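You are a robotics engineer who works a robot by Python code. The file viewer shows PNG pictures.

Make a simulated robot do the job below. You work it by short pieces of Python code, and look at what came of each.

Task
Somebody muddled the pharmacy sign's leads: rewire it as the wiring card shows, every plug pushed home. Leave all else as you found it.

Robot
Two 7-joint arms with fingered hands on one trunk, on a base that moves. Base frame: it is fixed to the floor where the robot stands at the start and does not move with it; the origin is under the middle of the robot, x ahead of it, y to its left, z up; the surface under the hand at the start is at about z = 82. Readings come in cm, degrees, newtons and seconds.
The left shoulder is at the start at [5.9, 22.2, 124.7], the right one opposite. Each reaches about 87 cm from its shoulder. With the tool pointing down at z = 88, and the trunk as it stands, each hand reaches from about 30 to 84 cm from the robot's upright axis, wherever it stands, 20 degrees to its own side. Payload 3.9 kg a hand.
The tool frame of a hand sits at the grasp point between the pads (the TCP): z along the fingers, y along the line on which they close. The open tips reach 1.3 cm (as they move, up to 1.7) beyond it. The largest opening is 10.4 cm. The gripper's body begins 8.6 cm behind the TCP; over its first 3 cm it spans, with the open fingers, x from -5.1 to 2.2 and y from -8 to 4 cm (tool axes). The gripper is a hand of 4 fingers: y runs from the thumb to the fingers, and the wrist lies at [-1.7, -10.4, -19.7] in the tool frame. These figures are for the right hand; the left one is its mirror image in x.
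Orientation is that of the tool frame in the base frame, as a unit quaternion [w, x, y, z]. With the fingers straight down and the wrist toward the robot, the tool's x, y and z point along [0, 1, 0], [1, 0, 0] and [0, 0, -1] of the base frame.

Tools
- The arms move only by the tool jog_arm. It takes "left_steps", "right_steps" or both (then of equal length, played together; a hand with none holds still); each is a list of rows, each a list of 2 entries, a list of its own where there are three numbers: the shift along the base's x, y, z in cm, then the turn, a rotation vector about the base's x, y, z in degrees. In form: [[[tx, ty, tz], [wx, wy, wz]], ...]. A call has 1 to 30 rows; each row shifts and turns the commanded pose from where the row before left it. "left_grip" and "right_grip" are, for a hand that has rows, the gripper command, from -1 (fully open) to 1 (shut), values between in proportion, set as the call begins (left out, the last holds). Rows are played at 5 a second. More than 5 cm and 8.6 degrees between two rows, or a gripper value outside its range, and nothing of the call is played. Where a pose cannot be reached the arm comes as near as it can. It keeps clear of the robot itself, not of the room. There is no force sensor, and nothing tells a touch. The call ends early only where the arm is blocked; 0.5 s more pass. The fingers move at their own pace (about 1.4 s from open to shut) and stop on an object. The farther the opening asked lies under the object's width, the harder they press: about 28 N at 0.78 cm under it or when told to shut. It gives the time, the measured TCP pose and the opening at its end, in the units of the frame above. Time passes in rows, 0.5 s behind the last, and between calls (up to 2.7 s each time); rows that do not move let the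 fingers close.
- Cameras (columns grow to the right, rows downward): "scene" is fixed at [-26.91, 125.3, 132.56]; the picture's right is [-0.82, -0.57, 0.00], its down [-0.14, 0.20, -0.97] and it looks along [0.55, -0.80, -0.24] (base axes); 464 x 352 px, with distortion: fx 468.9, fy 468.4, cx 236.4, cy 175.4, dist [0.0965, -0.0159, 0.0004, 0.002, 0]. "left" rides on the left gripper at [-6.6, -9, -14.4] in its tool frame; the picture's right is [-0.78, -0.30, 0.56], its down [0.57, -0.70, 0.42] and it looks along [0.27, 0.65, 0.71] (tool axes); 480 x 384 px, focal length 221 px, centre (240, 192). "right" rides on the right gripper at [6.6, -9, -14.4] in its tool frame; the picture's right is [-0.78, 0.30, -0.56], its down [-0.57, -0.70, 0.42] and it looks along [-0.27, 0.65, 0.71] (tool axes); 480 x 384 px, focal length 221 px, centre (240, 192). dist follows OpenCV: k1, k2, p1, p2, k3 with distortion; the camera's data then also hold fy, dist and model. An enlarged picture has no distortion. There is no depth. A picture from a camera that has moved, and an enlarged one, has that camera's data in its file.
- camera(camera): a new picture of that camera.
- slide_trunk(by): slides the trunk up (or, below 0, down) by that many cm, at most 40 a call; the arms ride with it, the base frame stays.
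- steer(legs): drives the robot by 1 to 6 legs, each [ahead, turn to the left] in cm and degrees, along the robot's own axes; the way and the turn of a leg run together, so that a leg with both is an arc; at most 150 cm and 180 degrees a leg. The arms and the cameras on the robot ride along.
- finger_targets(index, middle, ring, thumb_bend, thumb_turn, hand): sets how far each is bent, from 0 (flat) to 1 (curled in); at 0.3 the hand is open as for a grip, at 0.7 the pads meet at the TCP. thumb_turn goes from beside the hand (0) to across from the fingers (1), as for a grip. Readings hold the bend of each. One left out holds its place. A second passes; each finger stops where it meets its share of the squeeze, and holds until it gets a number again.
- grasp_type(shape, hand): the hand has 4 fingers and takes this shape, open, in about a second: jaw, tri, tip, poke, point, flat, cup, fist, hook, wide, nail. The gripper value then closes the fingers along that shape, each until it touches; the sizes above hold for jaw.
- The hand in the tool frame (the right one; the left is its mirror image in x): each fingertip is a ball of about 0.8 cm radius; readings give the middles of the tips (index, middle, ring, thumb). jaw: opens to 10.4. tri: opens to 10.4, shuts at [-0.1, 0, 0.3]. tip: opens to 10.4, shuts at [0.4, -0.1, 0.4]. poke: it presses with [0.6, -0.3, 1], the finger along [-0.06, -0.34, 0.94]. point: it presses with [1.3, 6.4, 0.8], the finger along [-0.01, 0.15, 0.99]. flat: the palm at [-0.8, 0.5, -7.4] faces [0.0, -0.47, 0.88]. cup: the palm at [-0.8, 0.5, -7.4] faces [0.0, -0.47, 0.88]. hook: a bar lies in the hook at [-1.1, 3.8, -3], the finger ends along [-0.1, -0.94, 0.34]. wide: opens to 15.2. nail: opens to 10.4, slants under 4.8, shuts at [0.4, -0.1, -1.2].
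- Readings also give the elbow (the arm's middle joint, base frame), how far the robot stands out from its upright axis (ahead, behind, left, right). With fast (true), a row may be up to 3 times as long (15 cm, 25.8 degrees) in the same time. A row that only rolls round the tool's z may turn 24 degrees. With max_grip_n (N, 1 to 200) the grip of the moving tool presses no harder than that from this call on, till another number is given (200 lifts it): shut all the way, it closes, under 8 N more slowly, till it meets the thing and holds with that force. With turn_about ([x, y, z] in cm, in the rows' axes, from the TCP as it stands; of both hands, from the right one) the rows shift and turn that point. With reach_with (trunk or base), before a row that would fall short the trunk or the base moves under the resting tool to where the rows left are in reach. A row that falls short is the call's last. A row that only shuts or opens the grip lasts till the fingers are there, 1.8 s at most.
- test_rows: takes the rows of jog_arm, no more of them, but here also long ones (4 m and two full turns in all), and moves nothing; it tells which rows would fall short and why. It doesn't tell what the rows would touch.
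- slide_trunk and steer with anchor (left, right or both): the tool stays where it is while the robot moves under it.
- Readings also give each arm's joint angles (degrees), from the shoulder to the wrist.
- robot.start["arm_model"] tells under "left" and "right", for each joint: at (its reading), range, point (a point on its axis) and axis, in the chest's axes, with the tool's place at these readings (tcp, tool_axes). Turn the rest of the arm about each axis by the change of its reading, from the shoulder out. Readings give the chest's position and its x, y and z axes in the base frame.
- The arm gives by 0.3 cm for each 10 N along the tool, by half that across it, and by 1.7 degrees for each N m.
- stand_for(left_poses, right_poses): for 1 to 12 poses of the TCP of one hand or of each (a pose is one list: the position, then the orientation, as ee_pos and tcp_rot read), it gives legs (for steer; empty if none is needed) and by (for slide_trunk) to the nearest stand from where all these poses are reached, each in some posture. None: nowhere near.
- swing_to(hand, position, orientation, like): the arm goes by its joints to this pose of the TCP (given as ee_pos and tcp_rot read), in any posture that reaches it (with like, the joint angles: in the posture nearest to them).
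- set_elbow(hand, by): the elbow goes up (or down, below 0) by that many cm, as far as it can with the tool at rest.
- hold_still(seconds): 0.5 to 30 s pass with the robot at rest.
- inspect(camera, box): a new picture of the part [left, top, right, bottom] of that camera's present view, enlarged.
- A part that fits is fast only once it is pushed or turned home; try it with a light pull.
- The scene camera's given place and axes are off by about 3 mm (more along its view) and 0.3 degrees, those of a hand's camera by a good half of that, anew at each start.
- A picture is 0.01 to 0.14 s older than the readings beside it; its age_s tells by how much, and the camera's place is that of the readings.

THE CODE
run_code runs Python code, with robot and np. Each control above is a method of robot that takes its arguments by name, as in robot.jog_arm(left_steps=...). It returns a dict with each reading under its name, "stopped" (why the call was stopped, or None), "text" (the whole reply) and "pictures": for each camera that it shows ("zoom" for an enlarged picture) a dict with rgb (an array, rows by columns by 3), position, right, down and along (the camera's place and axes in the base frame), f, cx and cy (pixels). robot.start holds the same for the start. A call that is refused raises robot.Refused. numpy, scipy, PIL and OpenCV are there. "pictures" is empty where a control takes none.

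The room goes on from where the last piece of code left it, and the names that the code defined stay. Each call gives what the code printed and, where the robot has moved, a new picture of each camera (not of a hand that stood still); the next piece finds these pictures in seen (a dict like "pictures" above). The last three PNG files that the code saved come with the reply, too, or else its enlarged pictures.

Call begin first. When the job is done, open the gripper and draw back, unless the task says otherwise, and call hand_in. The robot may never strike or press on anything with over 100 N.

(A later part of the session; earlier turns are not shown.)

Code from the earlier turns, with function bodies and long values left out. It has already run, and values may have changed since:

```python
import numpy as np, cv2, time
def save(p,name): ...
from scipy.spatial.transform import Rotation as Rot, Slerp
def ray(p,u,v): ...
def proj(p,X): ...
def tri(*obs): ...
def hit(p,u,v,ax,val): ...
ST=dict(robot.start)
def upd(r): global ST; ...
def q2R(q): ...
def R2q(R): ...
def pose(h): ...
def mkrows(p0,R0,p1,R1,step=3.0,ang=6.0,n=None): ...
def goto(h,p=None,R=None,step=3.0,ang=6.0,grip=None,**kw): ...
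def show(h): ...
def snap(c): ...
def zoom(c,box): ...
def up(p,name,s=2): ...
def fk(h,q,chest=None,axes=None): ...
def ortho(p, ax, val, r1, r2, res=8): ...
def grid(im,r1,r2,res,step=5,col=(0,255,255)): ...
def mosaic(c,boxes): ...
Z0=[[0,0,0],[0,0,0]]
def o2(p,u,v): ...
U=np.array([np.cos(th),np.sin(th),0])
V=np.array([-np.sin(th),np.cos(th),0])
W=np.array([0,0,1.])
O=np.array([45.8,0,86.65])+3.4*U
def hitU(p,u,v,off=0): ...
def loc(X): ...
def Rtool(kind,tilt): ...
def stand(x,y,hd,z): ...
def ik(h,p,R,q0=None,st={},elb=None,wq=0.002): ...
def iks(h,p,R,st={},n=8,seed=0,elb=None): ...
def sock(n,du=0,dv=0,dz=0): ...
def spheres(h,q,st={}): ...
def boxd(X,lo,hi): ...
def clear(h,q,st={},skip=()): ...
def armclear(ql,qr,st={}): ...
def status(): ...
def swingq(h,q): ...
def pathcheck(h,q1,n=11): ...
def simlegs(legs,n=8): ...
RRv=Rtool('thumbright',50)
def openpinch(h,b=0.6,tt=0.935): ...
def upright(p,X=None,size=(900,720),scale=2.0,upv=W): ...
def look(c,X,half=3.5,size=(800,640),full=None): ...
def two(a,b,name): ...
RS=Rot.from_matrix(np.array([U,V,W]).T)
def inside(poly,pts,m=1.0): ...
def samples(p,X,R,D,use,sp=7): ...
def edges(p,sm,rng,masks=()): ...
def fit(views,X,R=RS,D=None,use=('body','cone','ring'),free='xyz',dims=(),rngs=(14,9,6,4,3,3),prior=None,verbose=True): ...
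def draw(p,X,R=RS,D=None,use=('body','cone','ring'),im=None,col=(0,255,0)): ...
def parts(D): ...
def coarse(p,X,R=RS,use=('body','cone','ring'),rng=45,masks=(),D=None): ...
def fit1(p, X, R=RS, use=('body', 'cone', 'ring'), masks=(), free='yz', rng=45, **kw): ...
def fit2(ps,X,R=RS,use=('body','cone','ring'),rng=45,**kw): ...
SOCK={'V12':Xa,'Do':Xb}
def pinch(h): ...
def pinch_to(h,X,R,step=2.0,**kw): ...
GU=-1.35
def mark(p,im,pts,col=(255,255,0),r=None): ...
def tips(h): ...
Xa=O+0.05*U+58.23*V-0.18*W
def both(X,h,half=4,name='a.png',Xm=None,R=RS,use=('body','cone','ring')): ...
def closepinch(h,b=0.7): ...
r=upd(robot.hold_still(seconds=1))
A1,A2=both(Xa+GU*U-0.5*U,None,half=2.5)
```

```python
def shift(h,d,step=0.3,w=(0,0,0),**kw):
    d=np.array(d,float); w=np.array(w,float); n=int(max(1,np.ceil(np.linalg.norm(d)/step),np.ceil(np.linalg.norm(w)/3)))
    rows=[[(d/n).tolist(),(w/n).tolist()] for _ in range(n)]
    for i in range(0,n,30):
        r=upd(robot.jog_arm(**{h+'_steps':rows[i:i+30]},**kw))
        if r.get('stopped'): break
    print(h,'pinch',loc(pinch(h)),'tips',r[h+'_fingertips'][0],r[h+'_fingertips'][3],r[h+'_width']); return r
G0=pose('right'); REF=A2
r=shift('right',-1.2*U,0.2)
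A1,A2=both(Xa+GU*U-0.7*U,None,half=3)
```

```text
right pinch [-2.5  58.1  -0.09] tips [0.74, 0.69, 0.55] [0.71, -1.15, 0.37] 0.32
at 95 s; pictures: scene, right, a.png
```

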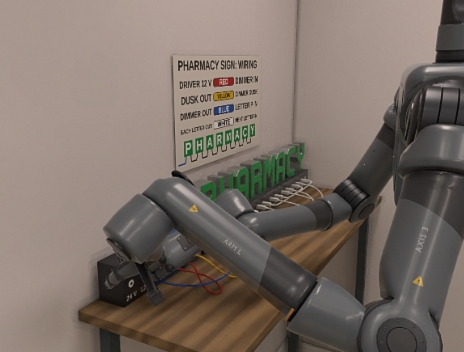

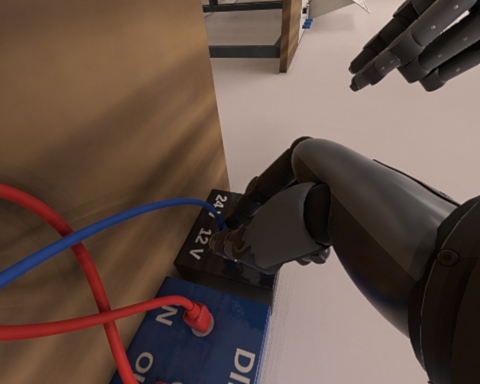

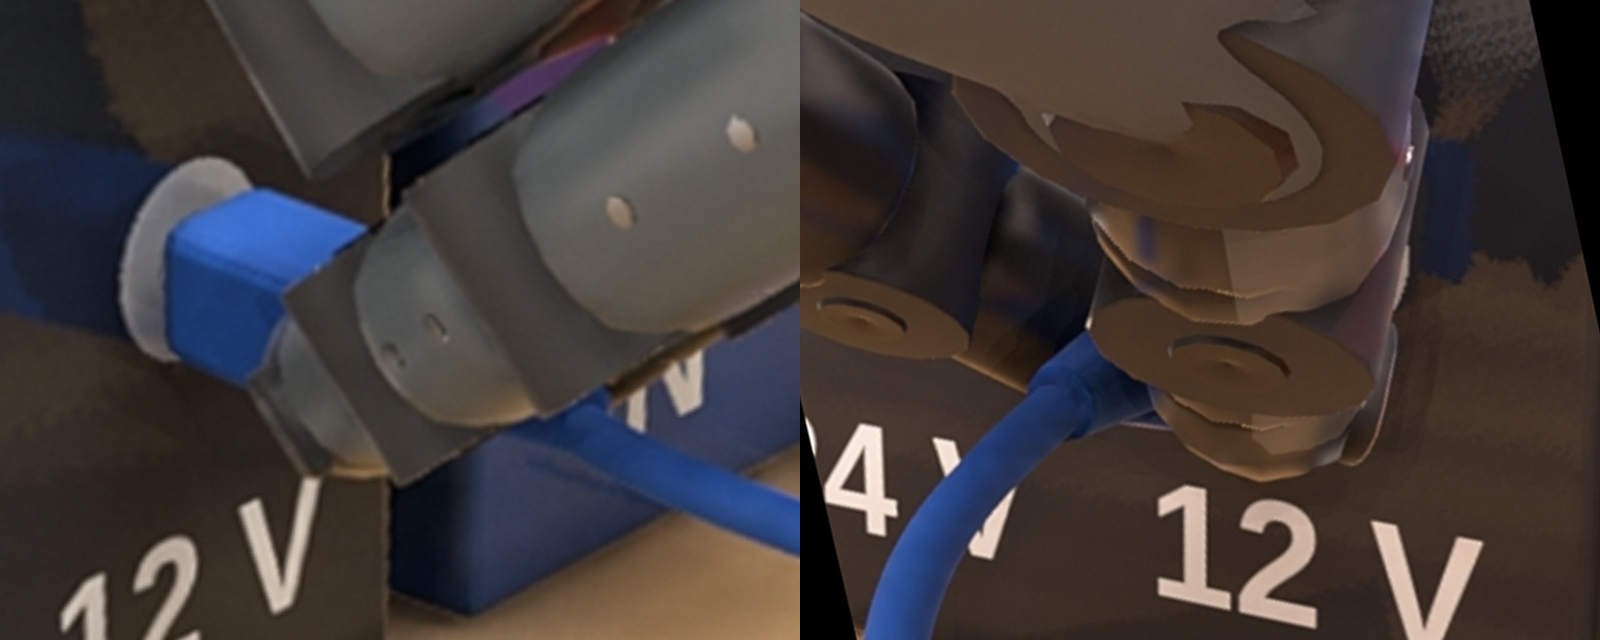

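```python
openpinch('right')
r=shift('right',1.3*U+0.05*V-0.05*W,0.4)
r=closepinch('right',0.85)
r=upd(robot.hold_still(seconds=1)); print(r['right_bend'],r['right_fingertips'],r['right_width'],loc(pinch('right')))
A1,A2=both(Xa+GU*U-0.5*U,None,half=3)
```

```text
right [0.6, 0.95, 0.97, 0.6, 0.95] [0.9, 2.0, 0.35] [0.73, -2.38, 0.28] 2.88
right pinch [-1.29 58.24  0.  ] tips [0.9, 2.0, 0.35] [0.83, -2.27, 0.29] 2.85
right [0.64, 0.95, 0.97, 0.67, 0.97] [0.85, 1.7, 0.27] [0.84, -0.51, -0.06] 0.73
[0.64, 0.95, 0.97, 0.67, 0.97] [[0.85, 1.7, 0.27], [-1.14, -1.07, -4.87], [-2.92, -1.13, -5.73], [0.84, -0.51, -0.06]] 0.73 [-1.01 57.84 -0.02]
at 100 s; pictures: scene, right, a.png
```

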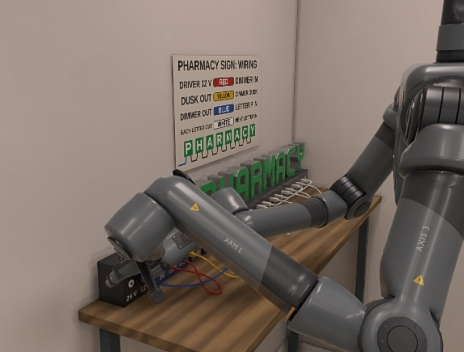

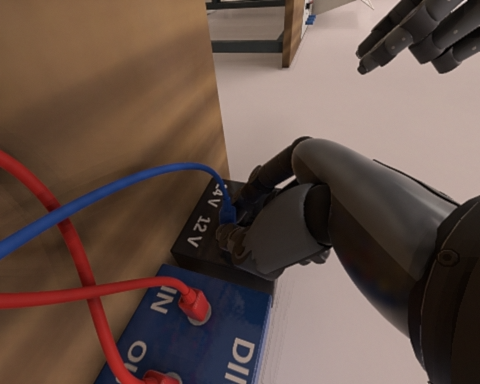

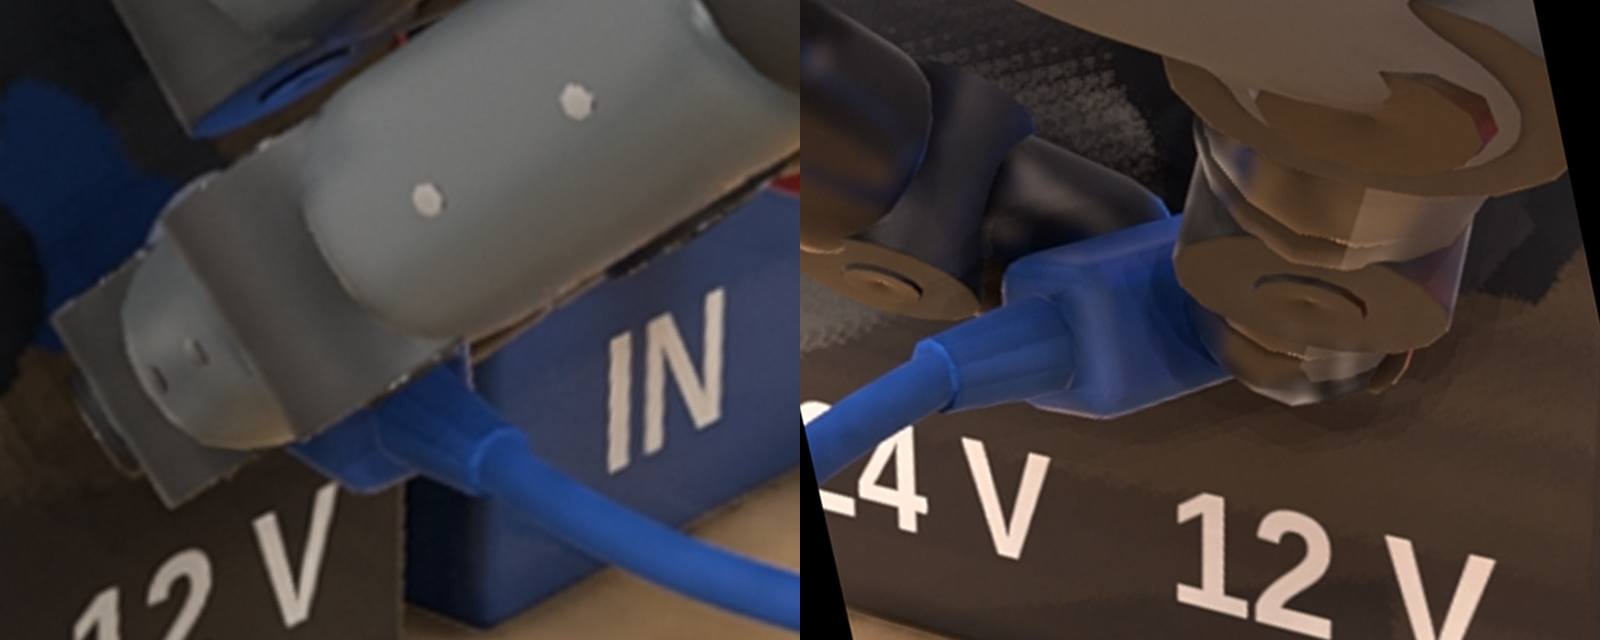

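```python
openpinch('right')
r=upd(robot.hold_still(seconds=0.5)); print(loc(pinch('right')))
r=shift('right',3*W-1*U,0.6)
A1,A2=both(Xa+GU*U+0.5*W,None,half=4,Xm=Xa)
X1=fit1(A1,Xa)[0]; X2=fit1(A2,Xa)[0]
```

```text
right [0.6, 0.95, 0.97, 0.59, 0.95] [0.95, 2.12, 0.32] [0.9, -2.18, 0.3] 2.81
[-1.11 58.35 -0.02]
right pinch [-2.31 58.38  2.9 ] tips [0.95, 2.12, 0.32] [0.9, -2.18, 0.3] 2.81
fit loc [ 0.05 58.3  -0.4 ] rot [0. 0. 0.] n 101 med 1.05 {}
fit loc [ 0.05 58.36 -0.24] rot [0. 0. 0.] n 95 med 1.06 {}
at 103 s; pictures: scene, right, a.png
```

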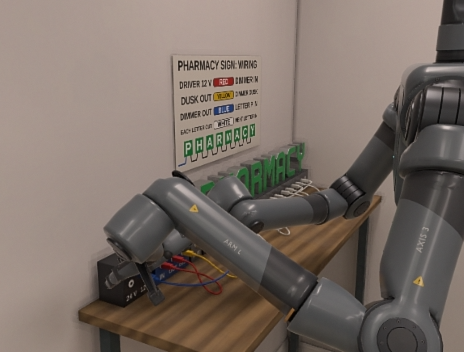

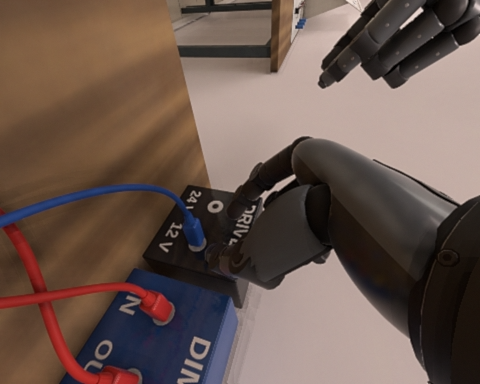

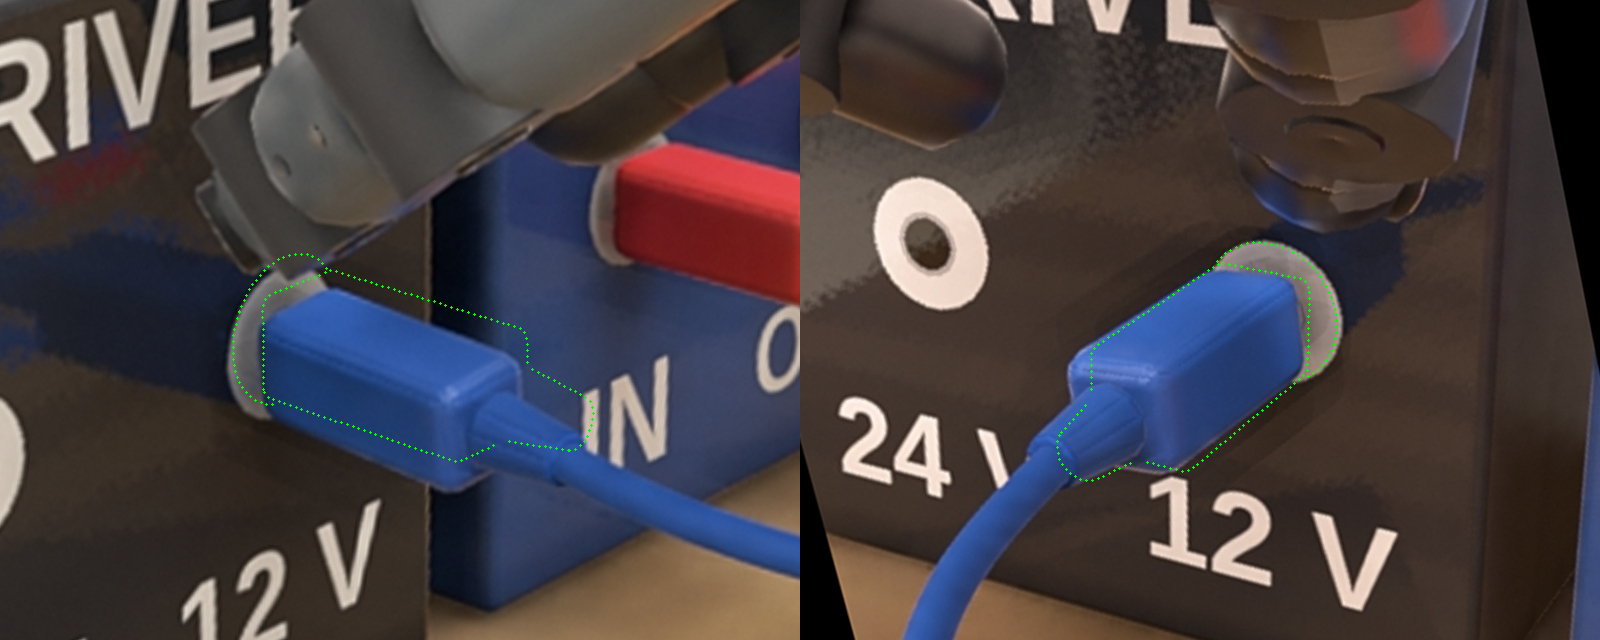

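```python
Xa=O+0.05*U+58.3*V-0.25*W
r=pinch_to('right',Xa-1.35*U+0.05*V+2*W,RRv,step=1)
r=shift('right',-2*W,0.5)
def fing(h,**kw):
    r=upd(robot.finger_targets(hand=h,**kw))
    print(kw,r[h+'_bend'],r[h+'_fingertips'][0],r[h+'_fingertips'][3],r[h+'_width'],'pinch',loc(pinch(h))); return r
fing('right',index=0.68,thumb_bend=0.68)
fing('right',index=0.85,thumb_bend=0.70)
fing('right',thumb_bend=0.72)
A1,A2=both(Xa+GU*U-0.5*U,None,half=3)
```

```text
right pinch [-1.17 58.29 -0.29] tips [0.95, 2.12, 0.32] [0.9, -2.18, 0.3] 2.81
{'index': 0.68, 'thumb_bend': 0.68} [0.66, 0.95, 0.97, 0.68, 0.96] [0.78, 1.05, 0.55] [0.77, -1.29, 0.32] 0.92 pinch [-1.12 58.17 -0.25]
{'index': 0.85, 'thumb_bend': 0.7} [0.7, 0.95, 0.97, 0.7, 0.97] [0.73, 0.81, 0.31] [0.74, -1.44, 0.44] 0.83 pinch [-1.13 58.21 -0.26]
{'thumb_bend': 0.72} [0.65, 0.95, 0.97, 0.68, 0.95] [0.78, 1.3, 0.38] [0.89, -0.92, 0.19] 0.72 pinch [-0.89 58.06 -0.34]
at 108 s; pictures: scene, right, a.png
```

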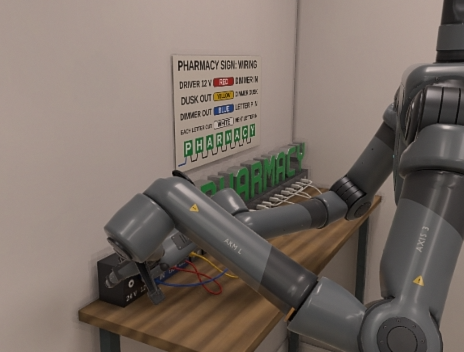

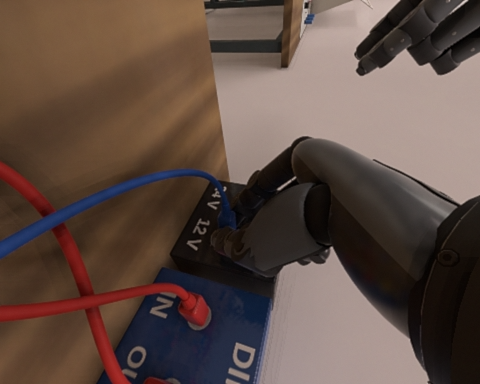

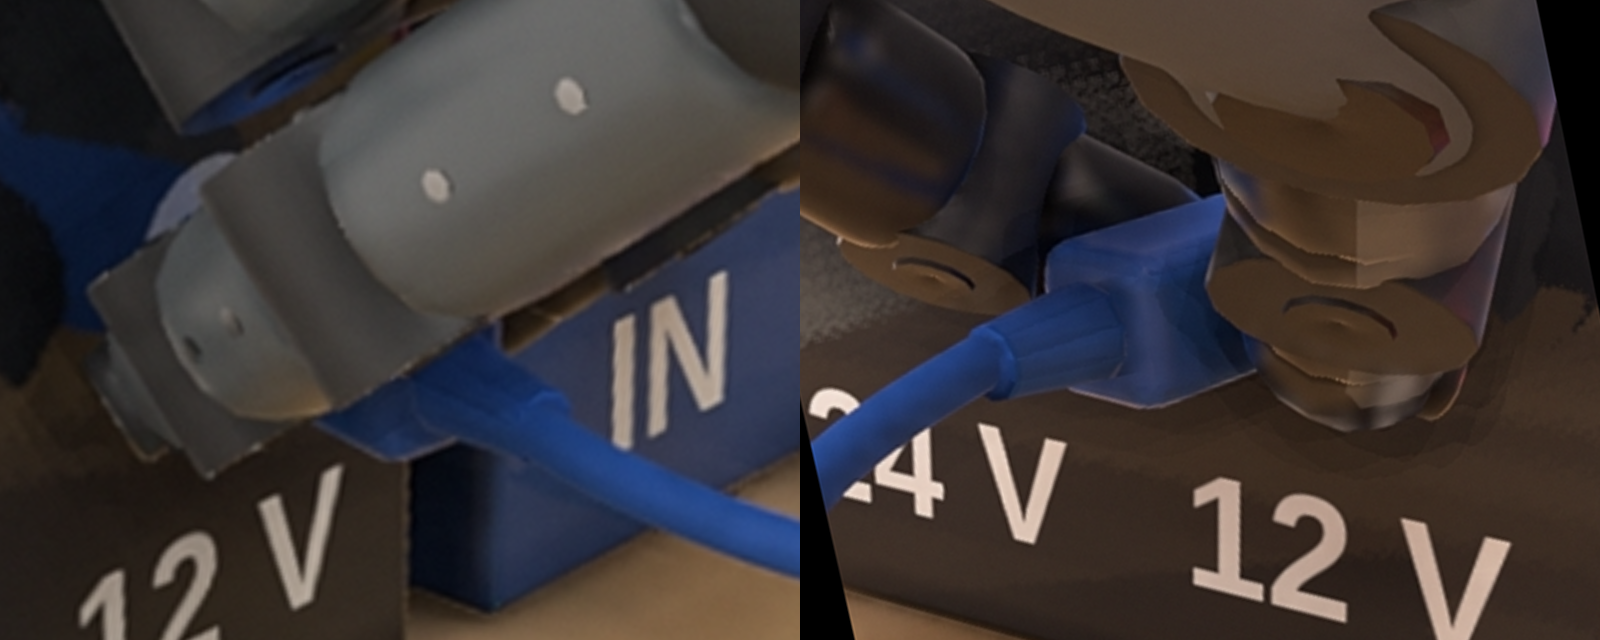

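```python
def grip(h,g,n=5,**kw):
    r=upd(robot.jog_arm(**{h+'_steps':[Z0]*n,h+'_grip':g},**kw))
    print('grip',g,r[h+'_shape'],r[h+'_bend'],r[h+'_fingertips'][0],r[h+'_fingertips'][3],r[h+'_width'],'pinch',loc(pinch(h))); return r
openpinch('right')
r=shift('right',2.5*W-0.7*U,0.6)
grip('right',0.55)
PC={'right':np.array([0.39,-0.08,0.37]),'left':np.array([-0.39,-0.08,0.37])}
A1,A2=both(Xa+GU*U+0.5*W,'right',half=4,Xm=Xa)
X2,R2,_=fit1(A2,Xa,free='yzrpw')
```

```text
right [0.59, 0.95, 0.97, 0.6, 0.95] [0.86, 2.1, 0.46] [0.93, -2.32, 0.26] 2.83
right pinch [-1.97 58.3   2.19] tips [0.86, 2.1, 0.46] [0.93, -2.24, 0.44] 2.83
grip 0.55 tip [0.61, 0.93, 0.95, 0.61, 1.0] [0.79, 1.79, 0.33] [0.02, -2.13, 0.31] 2.31 pinch [-1.96 58.32  2.19]
fit loc [ 0.05 58.26 -0.32] rot [-2.1 -1.3 -4.2] n 123 med 0.5 {}
at 112 s; pictures: scene, right, a.png
```

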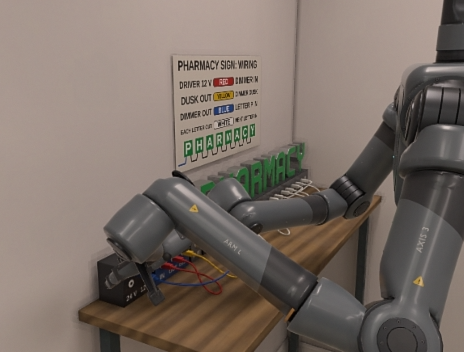

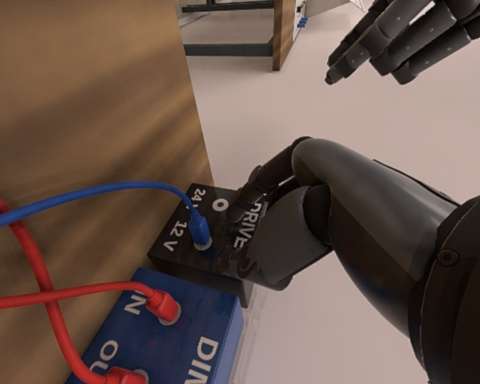

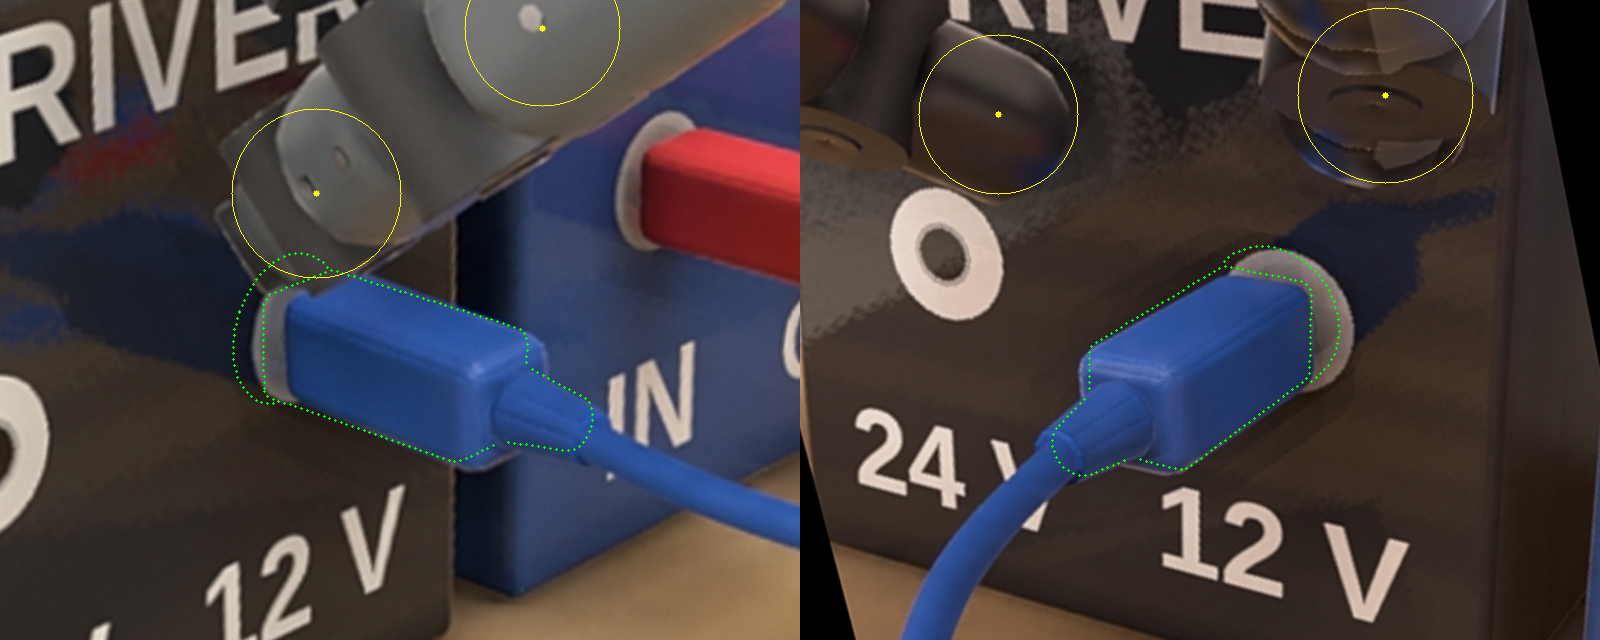

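```python
tgt=X2+R2.apply([-1.35,0,0]); cur=pinch('right'); print(loc(cur),loc(tgt))
d=tgt-cur
r=shift('right',d-(d@W)*W*0.5,0.5); r=shift('right',(d@W)*W*0.5,0.5)
B1,B2=both(Xa+GU*U-0.5*U,'right',half=3,name='b.png')
grip('right',1.0,n=8)
A1,A2=both(Xa+GU*U-0.5*U,None,half=3)
```

```text
[-1.65 58.34  2.53] [-1.3  58.36 -0.35]
right pinch [-1.22 58.4   1.21] tips [0.79, 1.79, 0.33] [0.02, -2.13, 0.31] 2.32
right pinch [-1.39 58.15 -0.23] tips [0.79, 1.79, 0.33] [0.02, -2.13, 0.31] 2.32
grip 1.0 tip [0.71, 1.0, 1.0, 0.66, 1.0] [0.68, 0.65, 0.26] [-0.58, -1.2, 0.22] 0.43 pinch [-1.33 57.91 -0.26]
at 116 s; pictures: scene, right, b.png, a.png
```

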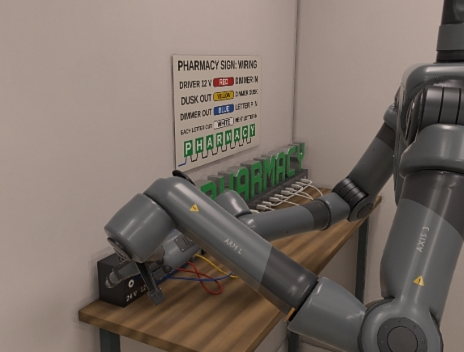

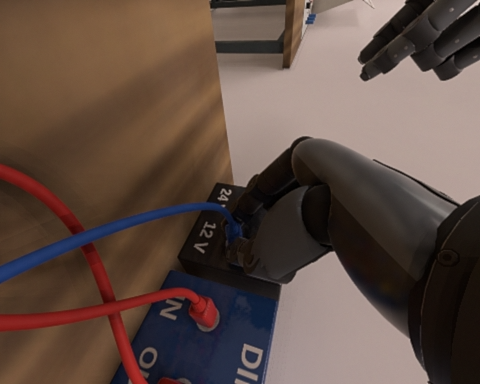

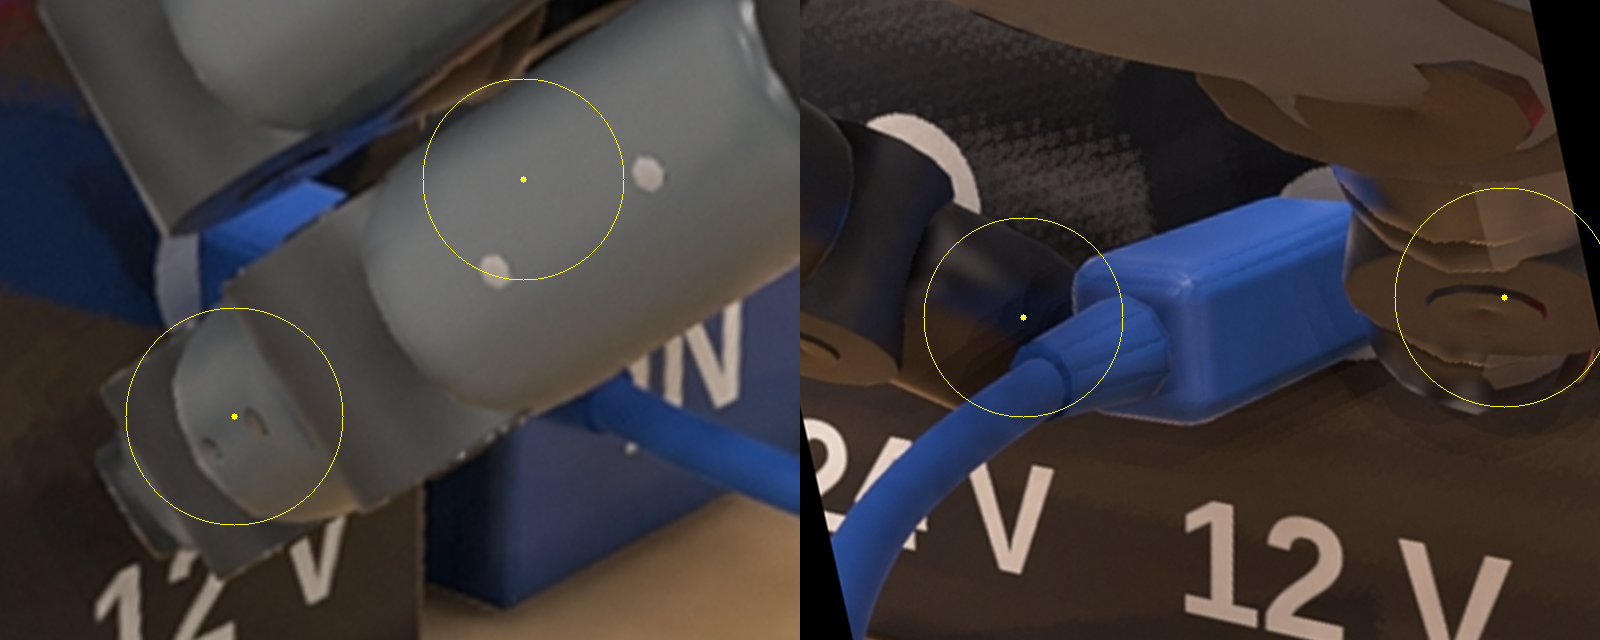

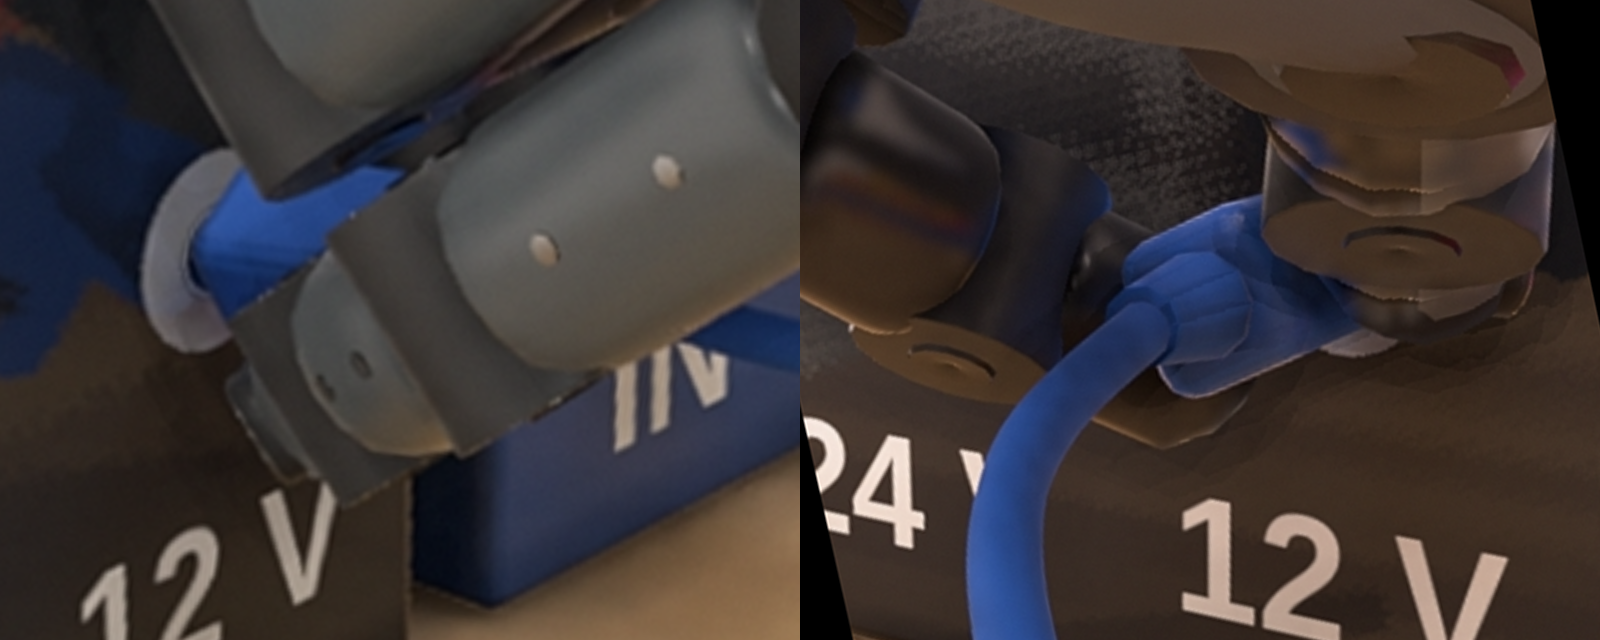

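```python
grip('right',0.5,n=6)
r=shift('right',2.8*W-0.9*U,0.6)
openpinch('right')
PC={'right':np.array([0.8,-0.2,0.37]),'left':np.array([-0.8,-0.2,0.37])}
A1,A2=both(Xa+GU*U+0.5*W,'right',half=4,Xm=Xa)
```

```text
grip 0.5 tip [0.61, 0.93, 0.95, 0.6, 1.0] [0.87, 1.97, 0.4] [-0.04, -2.22, 0.29] 2.57 pinch [-1.28 58.23 -0.3 ]
right pinch [-2.45 58.31  2.53] tips [0.87, 1.97, 0.4] [-0.04, -2.22, 0.29] 2.57
right [0.6, 0.95, 0.97, 0.59, 0.95] [0.91, 2.09, 0.42] [0.75, -2.3, 0.21] 2.85
at 121 s; pictures: scene, right, a.png
```

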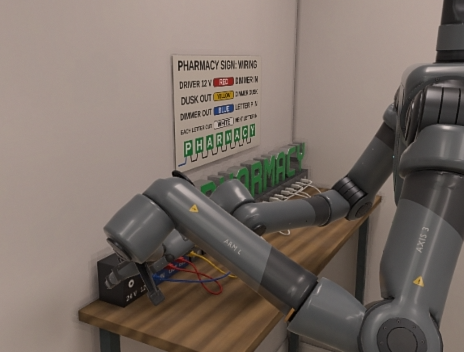

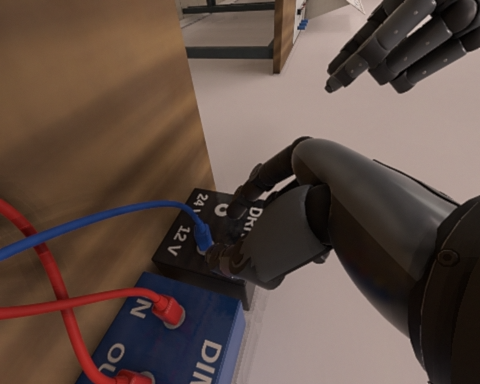

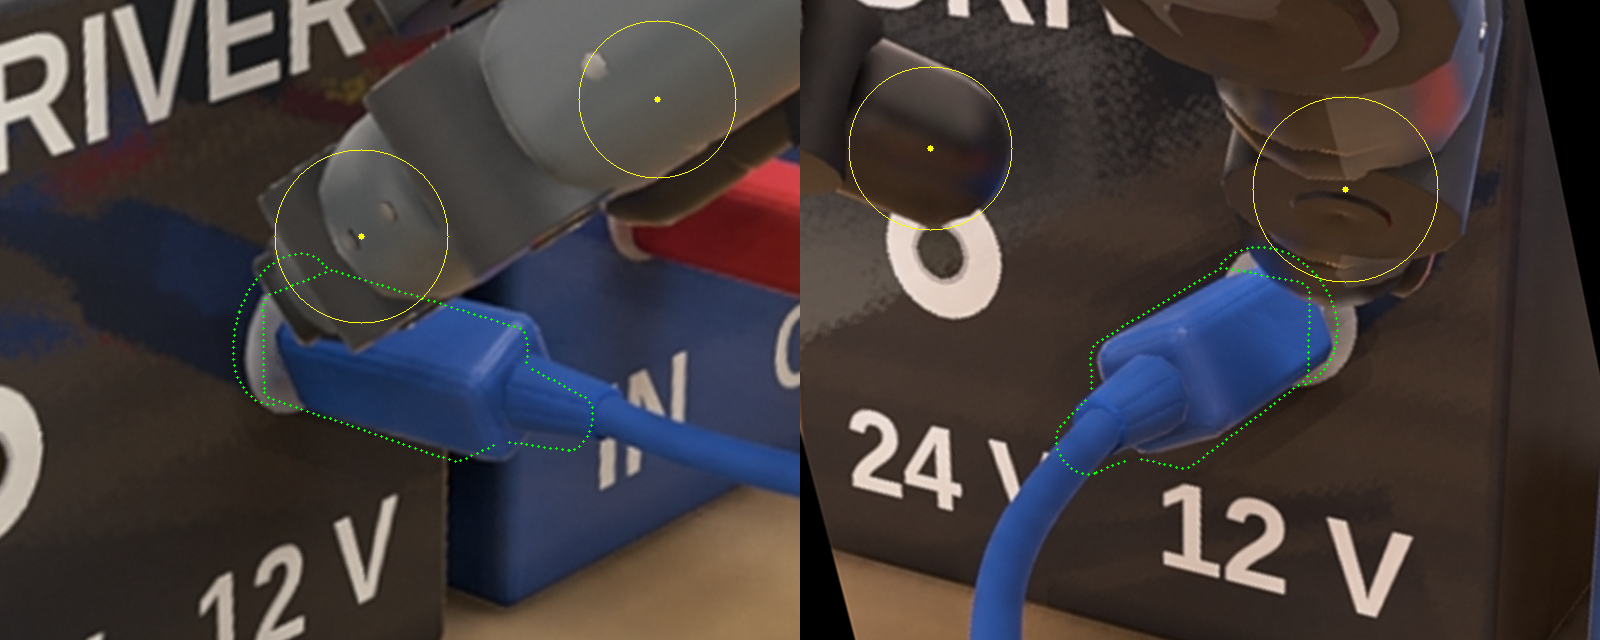

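```python
R0=Rot.from_rotvec(U*np.radians(-22)+W*np.radians(3))*RS
X2,R2,_=fit1(A2,Xa,R0,free='yzrpw',masks=[[(420,0),(800,0),(800,310),(520,310),(420,240)]])
tgt=X2+R2.apply([-1.25,0,0]); cur=pinch('right'); print(loc(cur),loc(tgt))
d=tgt-cur
r=shift('right',d-(d@W)*W*0.6,0.5); r=shift('right',(d@W)*W*0.6,0.5)
fing('right',index=0.68,thumb_bend=0.68)
fing('right',index=0.85,thumb_bend=0.70)
A1,A2=both(Xa+GU*U-0.5*U,None,half=3)
```

```text
fit loc [ 0.05 58.14 -0.15] rot [-22.2   1.8   0.6] n 94 med 0.46 {}
[-2.68 58.18  2.19] [-1.2  58.14 -0.11]
right pinch [-0.81 57.99  1.25] tips [0.91, 2.09, 0.42] [0.75, -2.3, 0.21] 2.85
right pinch [-1.22 58.1  -0.13] tips [0.91, 2.09, 0.42] [0.75, -2.3, 0.21] 2.85
{'index': 0.68, 'thumb_bend': 0.68} [0.71, 0.95, 0.97, 0.63, 0.97] [0.7, 0.72, 0.31] [0.61, -1.87, 0.41] 0.97 pinch [-0.98 58.16 -0.22]
{'index': 0.85, 'thumb_bend': 0.7} [0.71, 0.95, 0.97, 0.7, 0.97] [0.7, 0.72, 0.31] [0.72, -1.73, 0.71] 0.86 pinch [-1.26 58.29 -0.09]
at 125 s; pictures: scene, right, a.png
```

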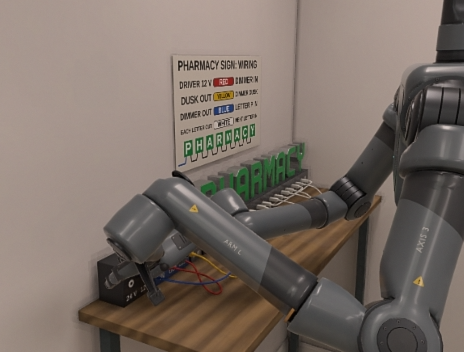

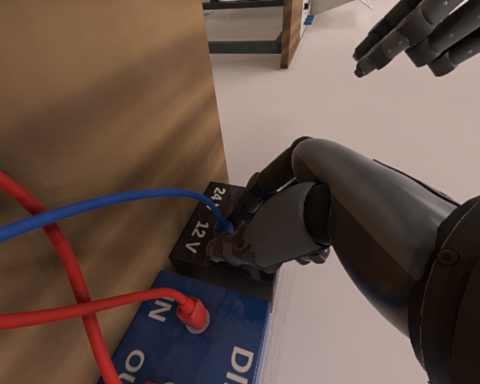

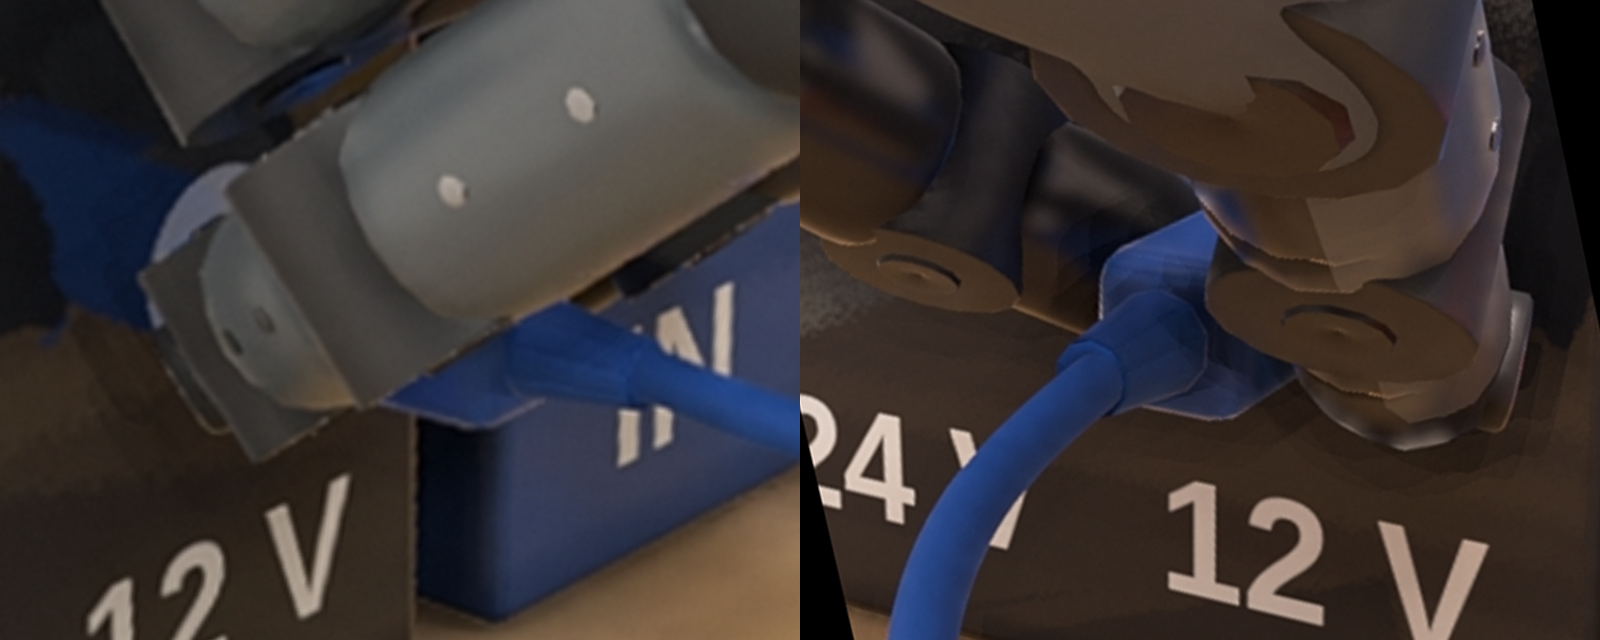

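```python
fing('right',thumb_bend=0.71)
B1,B2=both(Xa+GU*U-0.5*U,None,half=3,name='b.png')
r=shift('right',-0.5*U,0.15)
A1,A2=both(Xa+GU*U-0.5*U,None,half=3)
```

```text
{'thumb_bend': 0.71} [0.7, 0.95, 0.97, 0.7, 0.97] [0.71, 0.82, 0.38] [0.78, -1.5, 0.47] 0.86 pinch [-1.22 58.29 -0.09]
right pinch [-1.25 57.93 -0.1 ] tips [0.78, 1.21, 0.41] [0.96, -1.02, 0.34] 0.75
at 128 s; pictures: scene, b.png, a.png
```

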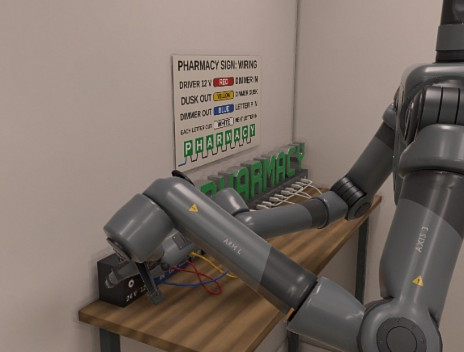

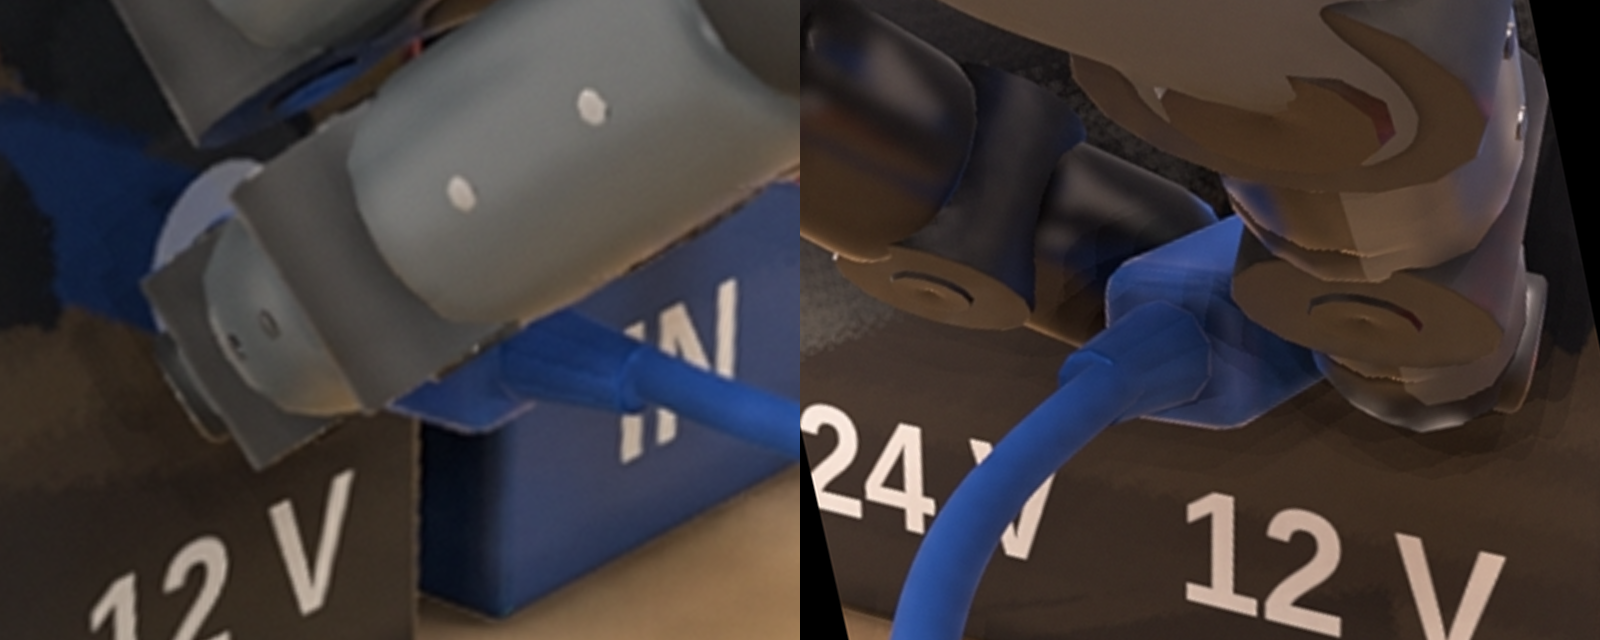

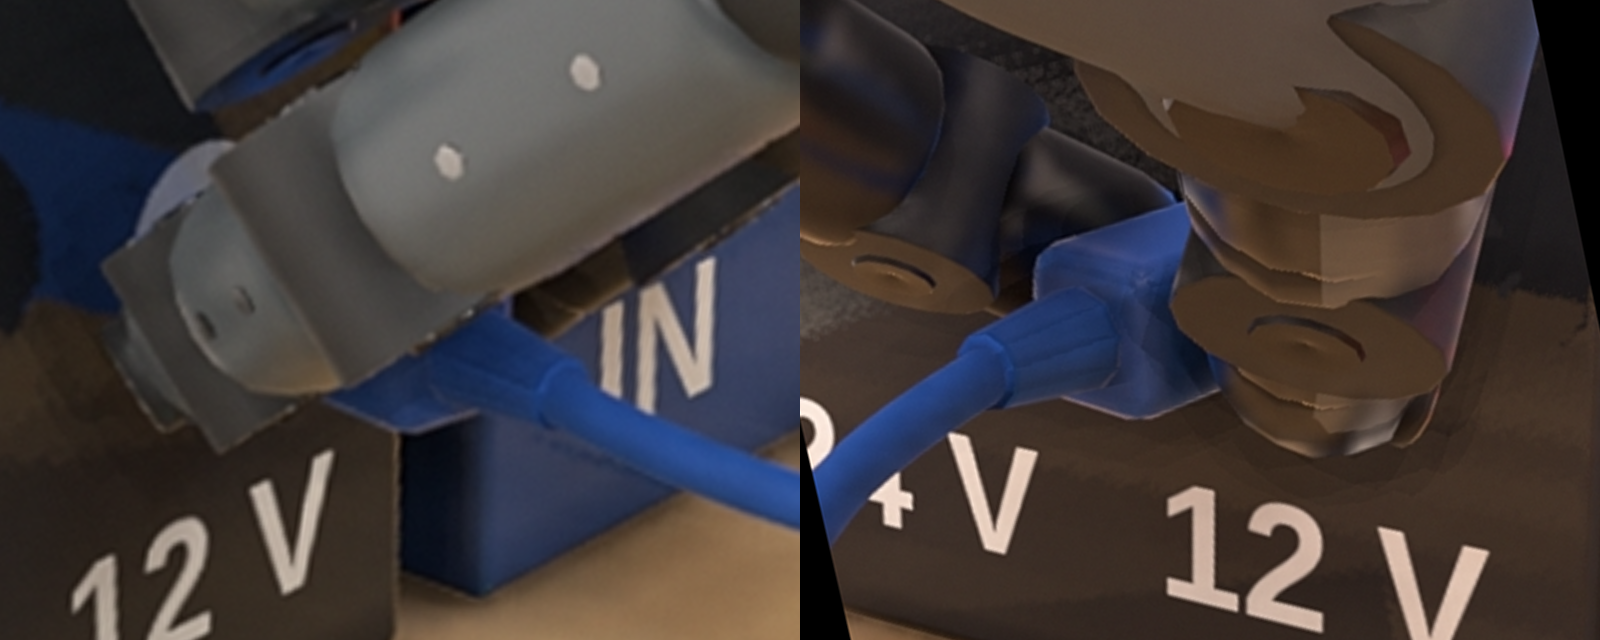

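```python
r=shift('right',-0.8*U,0.15); print(r['right_bend'])
A1,A2=both(Xa+GU*U-0.5*U,None,half=3)
```

```text
right pinch [-1.62 57.73 -0.21] tips [0.82, 1.33, 0.46] [0.23, -0.93, 0.15] 0.79
[0.65, 0.95, 0.97, 0.68, 1.0]
at 130 s; pictures: scene, right, a.png
```

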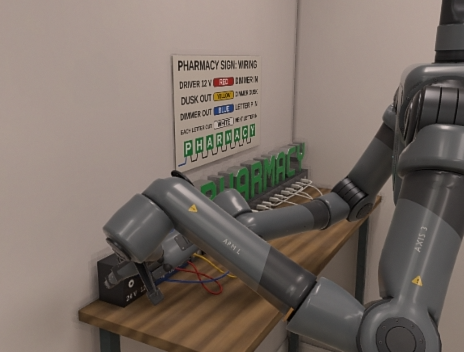

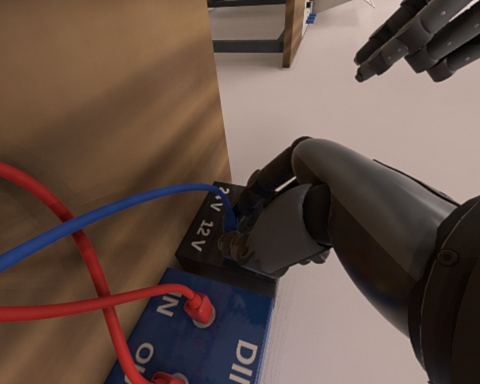

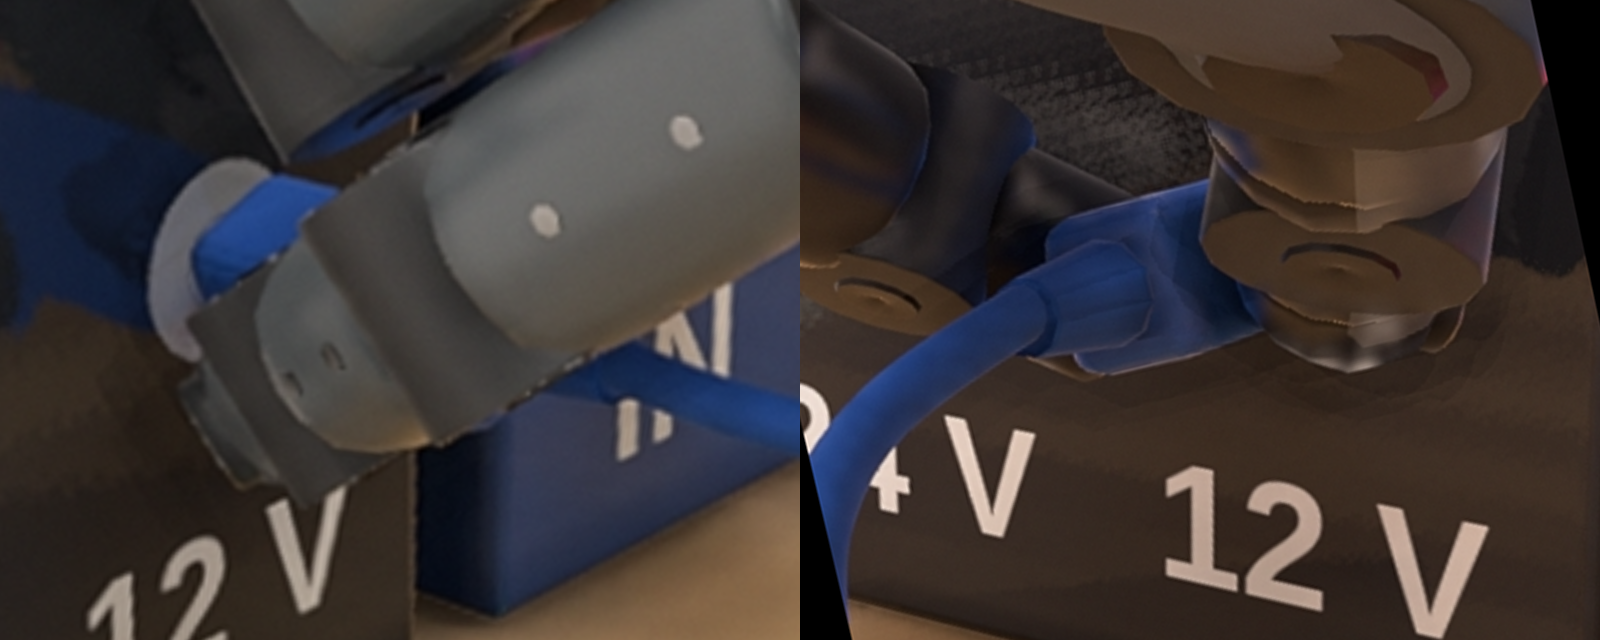

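```python
p,R=pose('right'); w=(R*RRv.inv()).as_rotvec(degrees=True); print('rot defl in UVW',RS.inv().apply(w))
print('at first grasp',RS.inv().apply((G0[1]*RRv.inv()).as_rotvec(degrees=True)))
print(ST['right_joint angles'],ST['chest position'],ST['chest axes'])
r=upd(robot.hold_still(seconds=2)); print(r['right_bend'],r['right_fingertips'],r['right_width'],loc(pinch('right')))
p,R=pose('right'); w=(R*RRv.inv()).as_rotvec(degrees=True); print('rot defl in UVW',RS.inv().apply(w))
A1,A2=both(Xa+GU*U-0.5*U,None,half=3)
```

```text
rot defl in UVW [-0.27 -0.09 -0.31]
at first grasp [0.31 0.14 0.08]
[24.6, 12.4, -51.6, 89.3, -5.8, -41.9, -24.7] [-14.22, 32.98, 124.07] [[0.9549, 0.2969, -0.0017], [-0.2969, 0.9549, 0.0006], [0.0018, -0.0001, 1.0]]
[0.65, 0.95, 0.97, 0.68, 1.0] [[0.82, 1.33, 0.46], [-1.06, -1.15, -4.82], [-2.89, -1.2, -5.69], [0.24, -0.94, 0.23]] 0.79 [-1.64 57.73 -0.22]
rot defl in UVW [-0.32  0.06 -0.47]
at 132 s; pictures: scene, a.png
```

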